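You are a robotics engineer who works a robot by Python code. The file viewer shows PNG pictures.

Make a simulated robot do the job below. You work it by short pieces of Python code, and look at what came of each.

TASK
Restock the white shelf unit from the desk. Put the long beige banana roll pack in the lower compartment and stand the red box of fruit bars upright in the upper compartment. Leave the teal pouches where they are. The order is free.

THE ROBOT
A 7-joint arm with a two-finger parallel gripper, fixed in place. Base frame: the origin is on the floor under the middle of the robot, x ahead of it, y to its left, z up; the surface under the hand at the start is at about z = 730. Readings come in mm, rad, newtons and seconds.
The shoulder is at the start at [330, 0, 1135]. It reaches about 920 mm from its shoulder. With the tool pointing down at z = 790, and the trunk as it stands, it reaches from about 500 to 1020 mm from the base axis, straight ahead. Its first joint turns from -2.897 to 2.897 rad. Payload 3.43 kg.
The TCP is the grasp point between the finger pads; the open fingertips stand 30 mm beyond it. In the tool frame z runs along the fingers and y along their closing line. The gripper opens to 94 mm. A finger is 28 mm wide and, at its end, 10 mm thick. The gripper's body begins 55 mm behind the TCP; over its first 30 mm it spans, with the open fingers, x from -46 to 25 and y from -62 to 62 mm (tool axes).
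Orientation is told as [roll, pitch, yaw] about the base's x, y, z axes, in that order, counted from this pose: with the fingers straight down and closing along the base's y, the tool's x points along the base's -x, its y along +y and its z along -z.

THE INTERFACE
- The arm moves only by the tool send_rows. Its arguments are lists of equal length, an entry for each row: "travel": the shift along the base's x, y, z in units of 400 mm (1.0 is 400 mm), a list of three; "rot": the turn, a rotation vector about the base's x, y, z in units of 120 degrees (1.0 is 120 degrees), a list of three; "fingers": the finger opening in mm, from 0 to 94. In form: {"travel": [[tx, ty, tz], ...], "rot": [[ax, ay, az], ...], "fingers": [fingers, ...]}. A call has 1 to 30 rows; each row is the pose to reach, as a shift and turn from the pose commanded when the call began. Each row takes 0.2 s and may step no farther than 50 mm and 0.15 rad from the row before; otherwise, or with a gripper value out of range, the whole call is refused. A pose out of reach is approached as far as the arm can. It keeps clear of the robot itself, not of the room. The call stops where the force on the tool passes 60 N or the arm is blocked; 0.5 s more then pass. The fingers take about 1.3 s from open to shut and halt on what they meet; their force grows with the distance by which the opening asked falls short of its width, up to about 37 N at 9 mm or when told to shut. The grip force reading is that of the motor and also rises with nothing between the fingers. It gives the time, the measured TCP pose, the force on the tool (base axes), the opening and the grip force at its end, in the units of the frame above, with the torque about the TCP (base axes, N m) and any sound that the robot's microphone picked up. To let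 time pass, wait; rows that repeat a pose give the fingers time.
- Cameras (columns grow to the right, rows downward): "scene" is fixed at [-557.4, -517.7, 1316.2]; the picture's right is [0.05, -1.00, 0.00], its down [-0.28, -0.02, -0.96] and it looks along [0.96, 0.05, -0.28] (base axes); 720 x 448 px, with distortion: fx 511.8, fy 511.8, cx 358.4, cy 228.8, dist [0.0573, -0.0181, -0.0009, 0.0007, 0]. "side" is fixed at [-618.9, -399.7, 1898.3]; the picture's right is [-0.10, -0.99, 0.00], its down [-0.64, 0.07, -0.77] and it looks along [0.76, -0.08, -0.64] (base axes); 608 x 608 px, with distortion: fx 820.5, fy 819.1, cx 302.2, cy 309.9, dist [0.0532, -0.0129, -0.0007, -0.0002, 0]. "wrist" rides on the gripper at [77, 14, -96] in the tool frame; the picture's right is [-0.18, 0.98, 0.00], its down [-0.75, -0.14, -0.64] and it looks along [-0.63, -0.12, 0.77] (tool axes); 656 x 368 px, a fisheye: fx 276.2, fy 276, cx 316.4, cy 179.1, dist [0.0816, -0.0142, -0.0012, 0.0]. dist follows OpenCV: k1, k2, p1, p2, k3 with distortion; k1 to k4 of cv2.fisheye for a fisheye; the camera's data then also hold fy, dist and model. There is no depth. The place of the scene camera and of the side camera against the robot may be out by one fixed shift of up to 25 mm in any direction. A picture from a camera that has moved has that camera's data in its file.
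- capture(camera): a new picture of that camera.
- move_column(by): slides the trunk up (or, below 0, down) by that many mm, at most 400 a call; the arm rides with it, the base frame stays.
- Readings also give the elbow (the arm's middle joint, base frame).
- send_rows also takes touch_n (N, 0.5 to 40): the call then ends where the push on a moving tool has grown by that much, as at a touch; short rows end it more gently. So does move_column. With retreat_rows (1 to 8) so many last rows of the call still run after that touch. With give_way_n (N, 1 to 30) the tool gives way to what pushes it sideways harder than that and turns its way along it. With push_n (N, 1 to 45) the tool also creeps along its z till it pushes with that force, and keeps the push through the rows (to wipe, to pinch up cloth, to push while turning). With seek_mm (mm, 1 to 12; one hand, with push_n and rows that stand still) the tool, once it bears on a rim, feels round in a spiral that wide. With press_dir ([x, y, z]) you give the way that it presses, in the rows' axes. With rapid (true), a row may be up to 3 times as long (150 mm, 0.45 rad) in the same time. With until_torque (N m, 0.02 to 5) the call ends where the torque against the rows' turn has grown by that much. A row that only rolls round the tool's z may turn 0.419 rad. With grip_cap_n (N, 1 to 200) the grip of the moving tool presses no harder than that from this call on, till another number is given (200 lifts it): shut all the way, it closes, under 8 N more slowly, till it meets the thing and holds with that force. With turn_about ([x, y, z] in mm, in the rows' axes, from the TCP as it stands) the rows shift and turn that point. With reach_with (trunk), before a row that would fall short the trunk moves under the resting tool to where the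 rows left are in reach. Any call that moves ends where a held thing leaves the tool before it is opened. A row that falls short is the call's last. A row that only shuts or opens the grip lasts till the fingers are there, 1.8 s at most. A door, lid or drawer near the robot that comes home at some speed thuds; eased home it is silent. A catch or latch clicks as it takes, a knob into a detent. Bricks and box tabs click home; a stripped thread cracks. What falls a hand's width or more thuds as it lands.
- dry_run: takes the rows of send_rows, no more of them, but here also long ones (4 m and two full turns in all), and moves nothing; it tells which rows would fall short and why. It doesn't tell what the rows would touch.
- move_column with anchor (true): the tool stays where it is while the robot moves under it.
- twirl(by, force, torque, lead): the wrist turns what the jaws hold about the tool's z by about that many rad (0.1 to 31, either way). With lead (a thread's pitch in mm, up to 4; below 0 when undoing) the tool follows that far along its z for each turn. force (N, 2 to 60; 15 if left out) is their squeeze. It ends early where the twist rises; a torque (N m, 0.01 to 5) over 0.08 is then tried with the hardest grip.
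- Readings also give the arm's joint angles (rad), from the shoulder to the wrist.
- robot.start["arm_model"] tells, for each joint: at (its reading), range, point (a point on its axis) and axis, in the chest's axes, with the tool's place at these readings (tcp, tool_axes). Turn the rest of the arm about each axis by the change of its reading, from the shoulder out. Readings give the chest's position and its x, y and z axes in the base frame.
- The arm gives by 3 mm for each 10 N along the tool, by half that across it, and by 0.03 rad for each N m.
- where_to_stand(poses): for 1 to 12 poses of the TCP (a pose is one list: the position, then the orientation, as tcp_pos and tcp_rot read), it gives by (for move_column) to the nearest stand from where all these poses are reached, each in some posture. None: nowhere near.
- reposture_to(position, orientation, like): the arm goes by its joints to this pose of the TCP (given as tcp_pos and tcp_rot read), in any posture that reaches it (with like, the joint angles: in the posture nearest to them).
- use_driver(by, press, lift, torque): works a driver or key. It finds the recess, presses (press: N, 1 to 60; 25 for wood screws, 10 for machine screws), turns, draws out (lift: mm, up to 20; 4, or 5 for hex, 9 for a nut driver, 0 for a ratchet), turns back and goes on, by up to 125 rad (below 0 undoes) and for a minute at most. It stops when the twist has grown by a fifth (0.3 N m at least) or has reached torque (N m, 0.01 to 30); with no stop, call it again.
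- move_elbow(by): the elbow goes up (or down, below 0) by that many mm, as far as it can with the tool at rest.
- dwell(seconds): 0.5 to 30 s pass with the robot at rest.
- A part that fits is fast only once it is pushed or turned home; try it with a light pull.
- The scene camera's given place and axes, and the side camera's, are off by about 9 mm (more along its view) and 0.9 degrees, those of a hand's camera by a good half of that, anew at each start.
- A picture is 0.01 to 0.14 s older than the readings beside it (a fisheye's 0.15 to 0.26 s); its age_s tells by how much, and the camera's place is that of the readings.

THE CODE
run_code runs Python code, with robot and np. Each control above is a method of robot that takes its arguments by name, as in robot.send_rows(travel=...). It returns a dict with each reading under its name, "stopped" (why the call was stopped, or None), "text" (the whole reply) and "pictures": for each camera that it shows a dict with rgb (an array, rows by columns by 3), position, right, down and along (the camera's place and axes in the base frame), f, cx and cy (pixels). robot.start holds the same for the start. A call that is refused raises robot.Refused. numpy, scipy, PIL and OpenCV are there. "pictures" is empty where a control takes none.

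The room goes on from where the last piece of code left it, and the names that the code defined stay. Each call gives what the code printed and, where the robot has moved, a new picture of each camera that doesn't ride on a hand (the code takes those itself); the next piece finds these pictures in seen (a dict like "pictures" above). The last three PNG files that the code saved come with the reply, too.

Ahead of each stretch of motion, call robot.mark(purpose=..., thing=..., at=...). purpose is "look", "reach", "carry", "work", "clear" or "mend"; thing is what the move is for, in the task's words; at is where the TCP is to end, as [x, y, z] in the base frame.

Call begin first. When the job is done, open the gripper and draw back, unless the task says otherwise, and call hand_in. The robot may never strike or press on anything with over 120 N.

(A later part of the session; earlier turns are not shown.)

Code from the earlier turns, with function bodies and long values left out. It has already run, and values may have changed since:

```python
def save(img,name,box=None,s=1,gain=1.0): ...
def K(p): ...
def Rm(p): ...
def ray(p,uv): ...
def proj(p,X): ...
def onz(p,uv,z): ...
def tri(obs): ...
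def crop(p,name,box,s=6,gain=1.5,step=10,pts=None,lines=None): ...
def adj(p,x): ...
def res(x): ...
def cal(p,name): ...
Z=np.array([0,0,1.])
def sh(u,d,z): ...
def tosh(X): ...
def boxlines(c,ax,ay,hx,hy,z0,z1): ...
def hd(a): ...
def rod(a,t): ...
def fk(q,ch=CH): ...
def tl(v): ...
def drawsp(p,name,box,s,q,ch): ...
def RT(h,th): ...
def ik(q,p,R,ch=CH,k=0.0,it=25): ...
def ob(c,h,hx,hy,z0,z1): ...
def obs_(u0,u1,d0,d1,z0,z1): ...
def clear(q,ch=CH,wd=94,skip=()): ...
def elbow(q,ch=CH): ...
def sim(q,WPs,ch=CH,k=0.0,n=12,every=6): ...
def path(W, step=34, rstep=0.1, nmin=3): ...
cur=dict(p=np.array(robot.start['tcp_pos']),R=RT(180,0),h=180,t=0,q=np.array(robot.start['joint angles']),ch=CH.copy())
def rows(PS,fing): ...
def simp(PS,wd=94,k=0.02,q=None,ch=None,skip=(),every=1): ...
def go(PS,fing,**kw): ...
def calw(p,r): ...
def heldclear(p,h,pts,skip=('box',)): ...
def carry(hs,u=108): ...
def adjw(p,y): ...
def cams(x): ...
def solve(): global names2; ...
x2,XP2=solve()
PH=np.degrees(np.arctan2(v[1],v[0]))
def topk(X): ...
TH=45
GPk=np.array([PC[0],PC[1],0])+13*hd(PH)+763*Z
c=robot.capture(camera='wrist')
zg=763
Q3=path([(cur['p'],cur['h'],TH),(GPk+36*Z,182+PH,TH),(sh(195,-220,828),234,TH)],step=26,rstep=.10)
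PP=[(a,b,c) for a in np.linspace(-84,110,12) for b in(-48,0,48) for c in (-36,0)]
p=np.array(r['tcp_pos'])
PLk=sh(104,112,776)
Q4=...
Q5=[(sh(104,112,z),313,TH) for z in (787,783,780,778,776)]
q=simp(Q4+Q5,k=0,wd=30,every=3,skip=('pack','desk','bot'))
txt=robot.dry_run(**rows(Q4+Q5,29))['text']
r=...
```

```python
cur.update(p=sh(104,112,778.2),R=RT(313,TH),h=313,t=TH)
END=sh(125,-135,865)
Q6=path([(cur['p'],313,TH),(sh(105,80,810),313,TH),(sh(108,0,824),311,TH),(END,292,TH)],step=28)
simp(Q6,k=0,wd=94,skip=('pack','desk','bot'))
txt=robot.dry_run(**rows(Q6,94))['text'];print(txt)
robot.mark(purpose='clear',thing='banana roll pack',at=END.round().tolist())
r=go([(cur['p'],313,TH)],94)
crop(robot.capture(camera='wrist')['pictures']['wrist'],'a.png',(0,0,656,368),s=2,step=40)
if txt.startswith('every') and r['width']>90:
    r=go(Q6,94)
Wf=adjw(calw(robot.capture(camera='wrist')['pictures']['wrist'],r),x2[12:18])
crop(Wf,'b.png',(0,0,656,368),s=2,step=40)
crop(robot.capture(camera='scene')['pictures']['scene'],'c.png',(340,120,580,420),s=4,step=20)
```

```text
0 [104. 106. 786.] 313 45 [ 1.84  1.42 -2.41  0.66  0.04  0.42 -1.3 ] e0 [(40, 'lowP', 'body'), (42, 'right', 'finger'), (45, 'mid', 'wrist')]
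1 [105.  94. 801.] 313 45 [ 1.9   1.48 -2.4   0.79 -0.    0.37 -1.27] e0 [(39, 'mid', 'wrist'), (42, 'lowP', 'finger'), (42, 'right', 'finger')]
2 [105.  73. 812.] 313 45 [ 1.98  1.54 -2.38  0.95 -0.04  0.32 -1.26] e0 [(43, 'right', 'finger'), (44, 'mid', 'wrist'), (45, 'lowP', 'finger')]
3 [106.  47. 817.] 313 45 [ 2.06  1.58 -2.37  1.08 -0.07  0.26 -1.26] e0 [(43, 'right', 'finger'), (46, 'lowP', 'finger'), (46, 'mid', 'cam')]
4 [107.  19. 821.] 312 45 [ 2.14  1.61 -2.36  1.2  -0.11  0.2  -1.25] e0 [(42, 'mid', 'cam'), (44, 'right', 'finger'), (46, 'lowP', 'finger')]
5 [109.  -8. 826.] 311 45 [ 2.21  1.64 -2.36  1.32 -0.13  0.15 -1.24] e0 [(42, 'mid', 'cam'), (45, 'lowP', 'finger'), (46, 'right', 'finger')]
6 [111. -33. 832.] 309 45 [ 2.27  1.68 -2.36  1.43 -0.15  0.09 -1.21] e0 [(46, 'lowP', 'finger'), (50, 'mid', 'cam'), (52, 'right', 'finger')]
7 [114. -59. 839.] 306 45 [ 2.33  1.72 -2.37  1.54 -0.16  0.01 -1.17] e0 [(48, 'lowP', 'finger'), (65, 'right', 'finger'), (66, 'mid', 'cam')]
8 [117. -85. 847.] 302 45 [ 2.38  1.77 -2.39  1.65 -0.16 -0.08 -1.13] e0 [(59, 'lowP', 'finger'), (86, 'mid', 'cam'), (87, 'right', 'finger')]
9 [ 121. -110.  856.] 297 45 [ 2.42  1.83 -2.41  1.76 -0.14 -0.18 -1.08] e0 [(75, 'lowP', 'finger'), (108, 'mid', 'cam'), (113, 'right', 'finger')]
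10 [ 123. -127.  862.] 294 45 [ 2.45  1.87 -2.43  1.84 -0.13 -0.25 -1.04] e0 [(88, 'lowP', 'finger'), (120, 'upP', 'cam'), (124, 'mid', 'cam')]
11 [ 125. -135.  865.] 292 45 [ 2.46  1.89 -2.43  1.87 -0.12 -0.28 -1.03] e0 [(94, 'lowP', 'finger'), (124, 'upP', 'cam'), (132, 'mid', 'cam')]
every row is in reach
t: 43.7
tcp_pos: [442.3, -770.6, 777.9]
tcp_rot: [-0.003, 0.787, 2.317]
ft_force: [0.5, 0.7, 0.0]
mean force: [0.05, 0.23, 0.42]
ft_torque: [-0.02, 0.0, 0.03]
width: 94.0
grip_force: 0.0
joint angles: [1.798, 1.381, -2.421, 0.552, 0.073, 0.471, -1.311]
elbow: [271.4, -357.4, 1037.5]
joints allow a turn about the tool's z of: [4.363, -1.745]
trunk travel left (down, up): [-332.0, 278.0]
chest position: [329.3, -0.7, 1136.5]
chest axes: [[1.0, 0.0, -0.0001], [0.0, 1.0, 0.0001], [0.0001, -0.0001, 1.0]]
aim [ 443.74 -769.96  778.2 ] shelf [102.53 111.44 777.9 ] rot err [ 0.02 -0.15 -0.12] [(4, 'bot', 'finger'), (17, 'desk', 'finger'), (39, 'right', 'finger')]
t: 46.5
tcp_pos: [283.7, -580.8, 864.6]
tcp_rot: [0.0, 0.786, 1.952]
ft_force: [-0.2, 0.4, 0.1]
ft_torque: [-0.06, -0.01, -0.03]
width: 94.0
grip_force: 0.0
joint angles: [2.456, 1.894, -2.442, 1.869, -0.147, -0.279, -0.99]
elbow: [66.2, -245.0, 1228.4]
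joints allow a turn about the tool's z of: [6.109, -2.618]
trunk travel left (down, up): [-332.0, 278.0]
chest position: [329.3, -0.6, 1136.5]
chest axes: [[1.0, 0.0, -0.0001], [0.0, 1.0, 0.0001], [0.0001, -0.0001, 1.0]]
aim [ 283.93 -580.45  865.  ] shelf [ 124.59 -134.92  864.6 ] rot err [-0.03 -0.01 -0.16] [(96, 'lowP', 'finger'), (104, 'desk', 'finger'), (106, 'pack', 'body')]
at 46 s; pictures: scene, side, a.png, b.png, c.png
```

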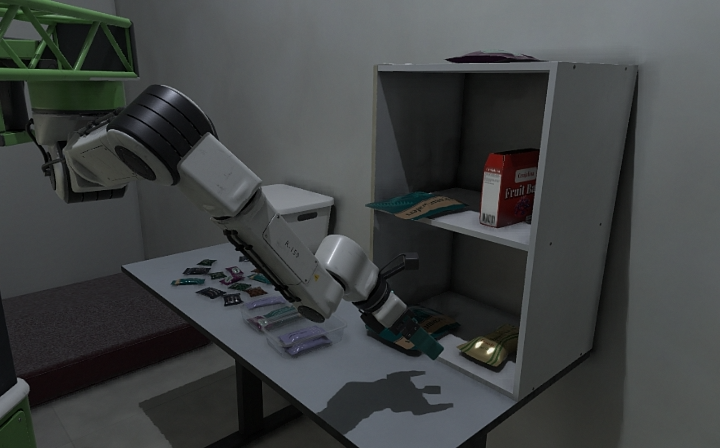

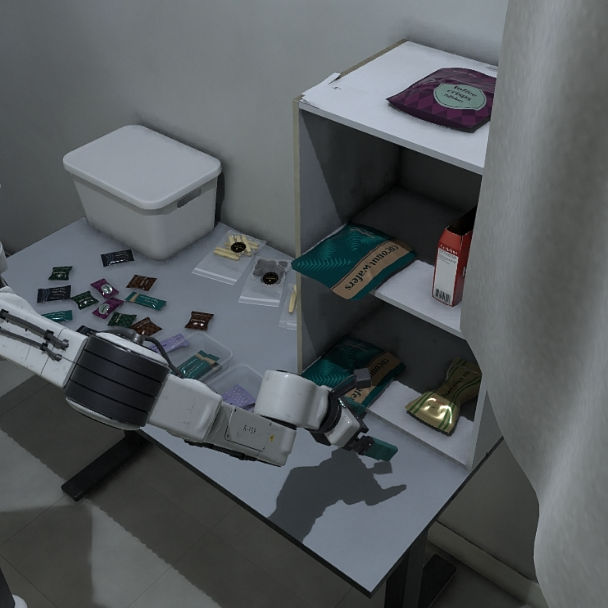

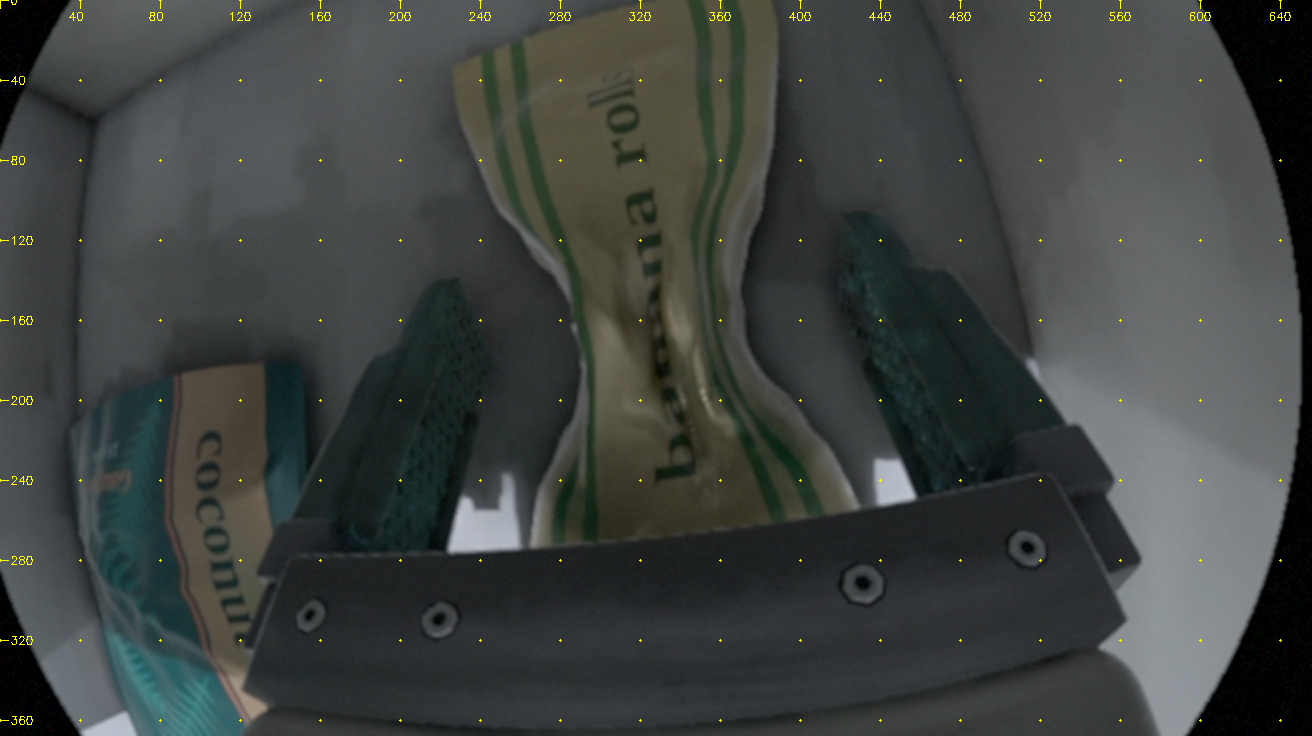

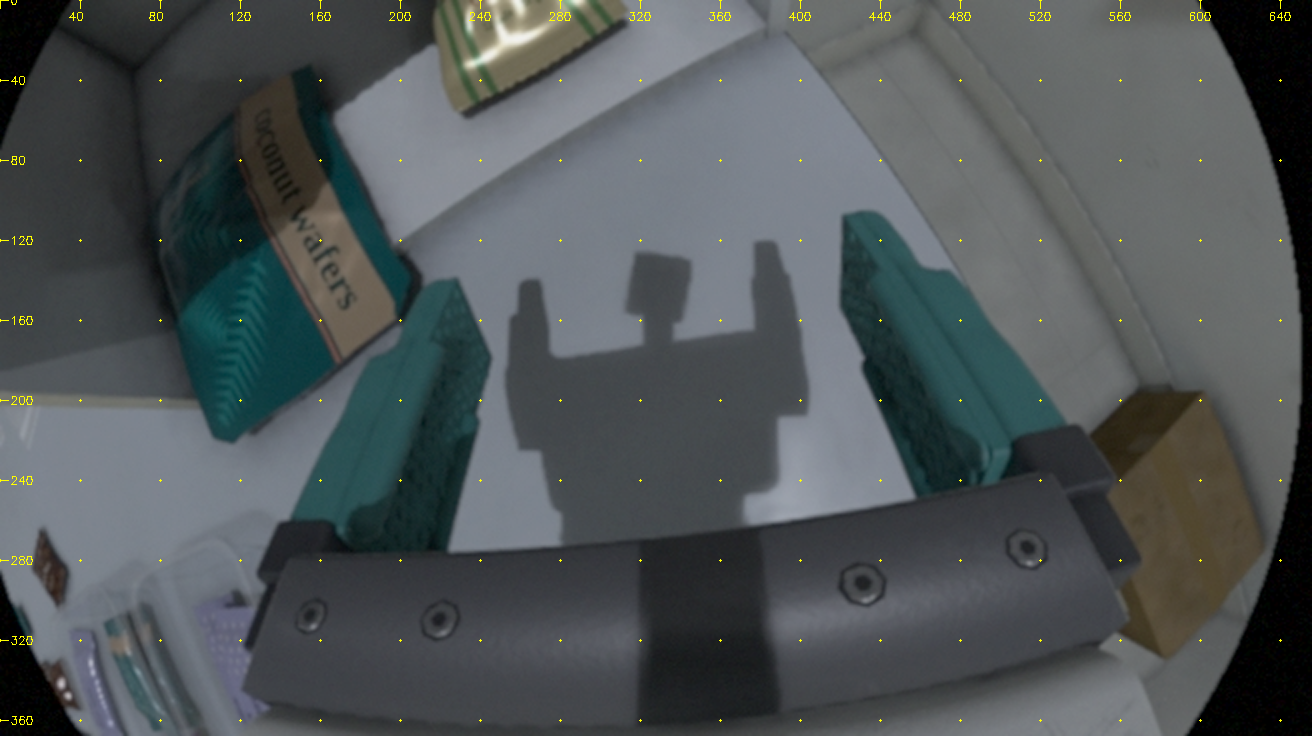

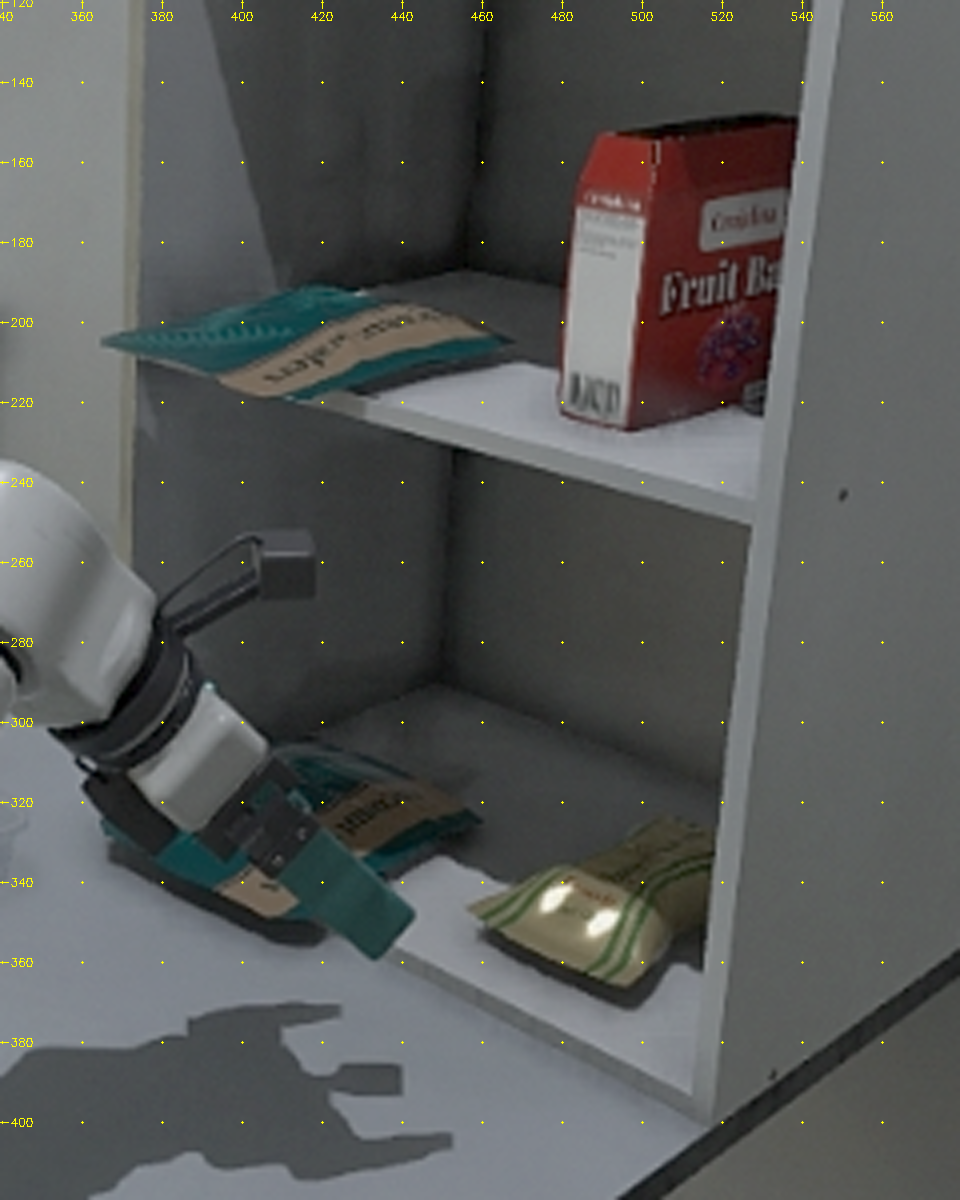

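Request:
hand_in()

```text
Handed in.
```

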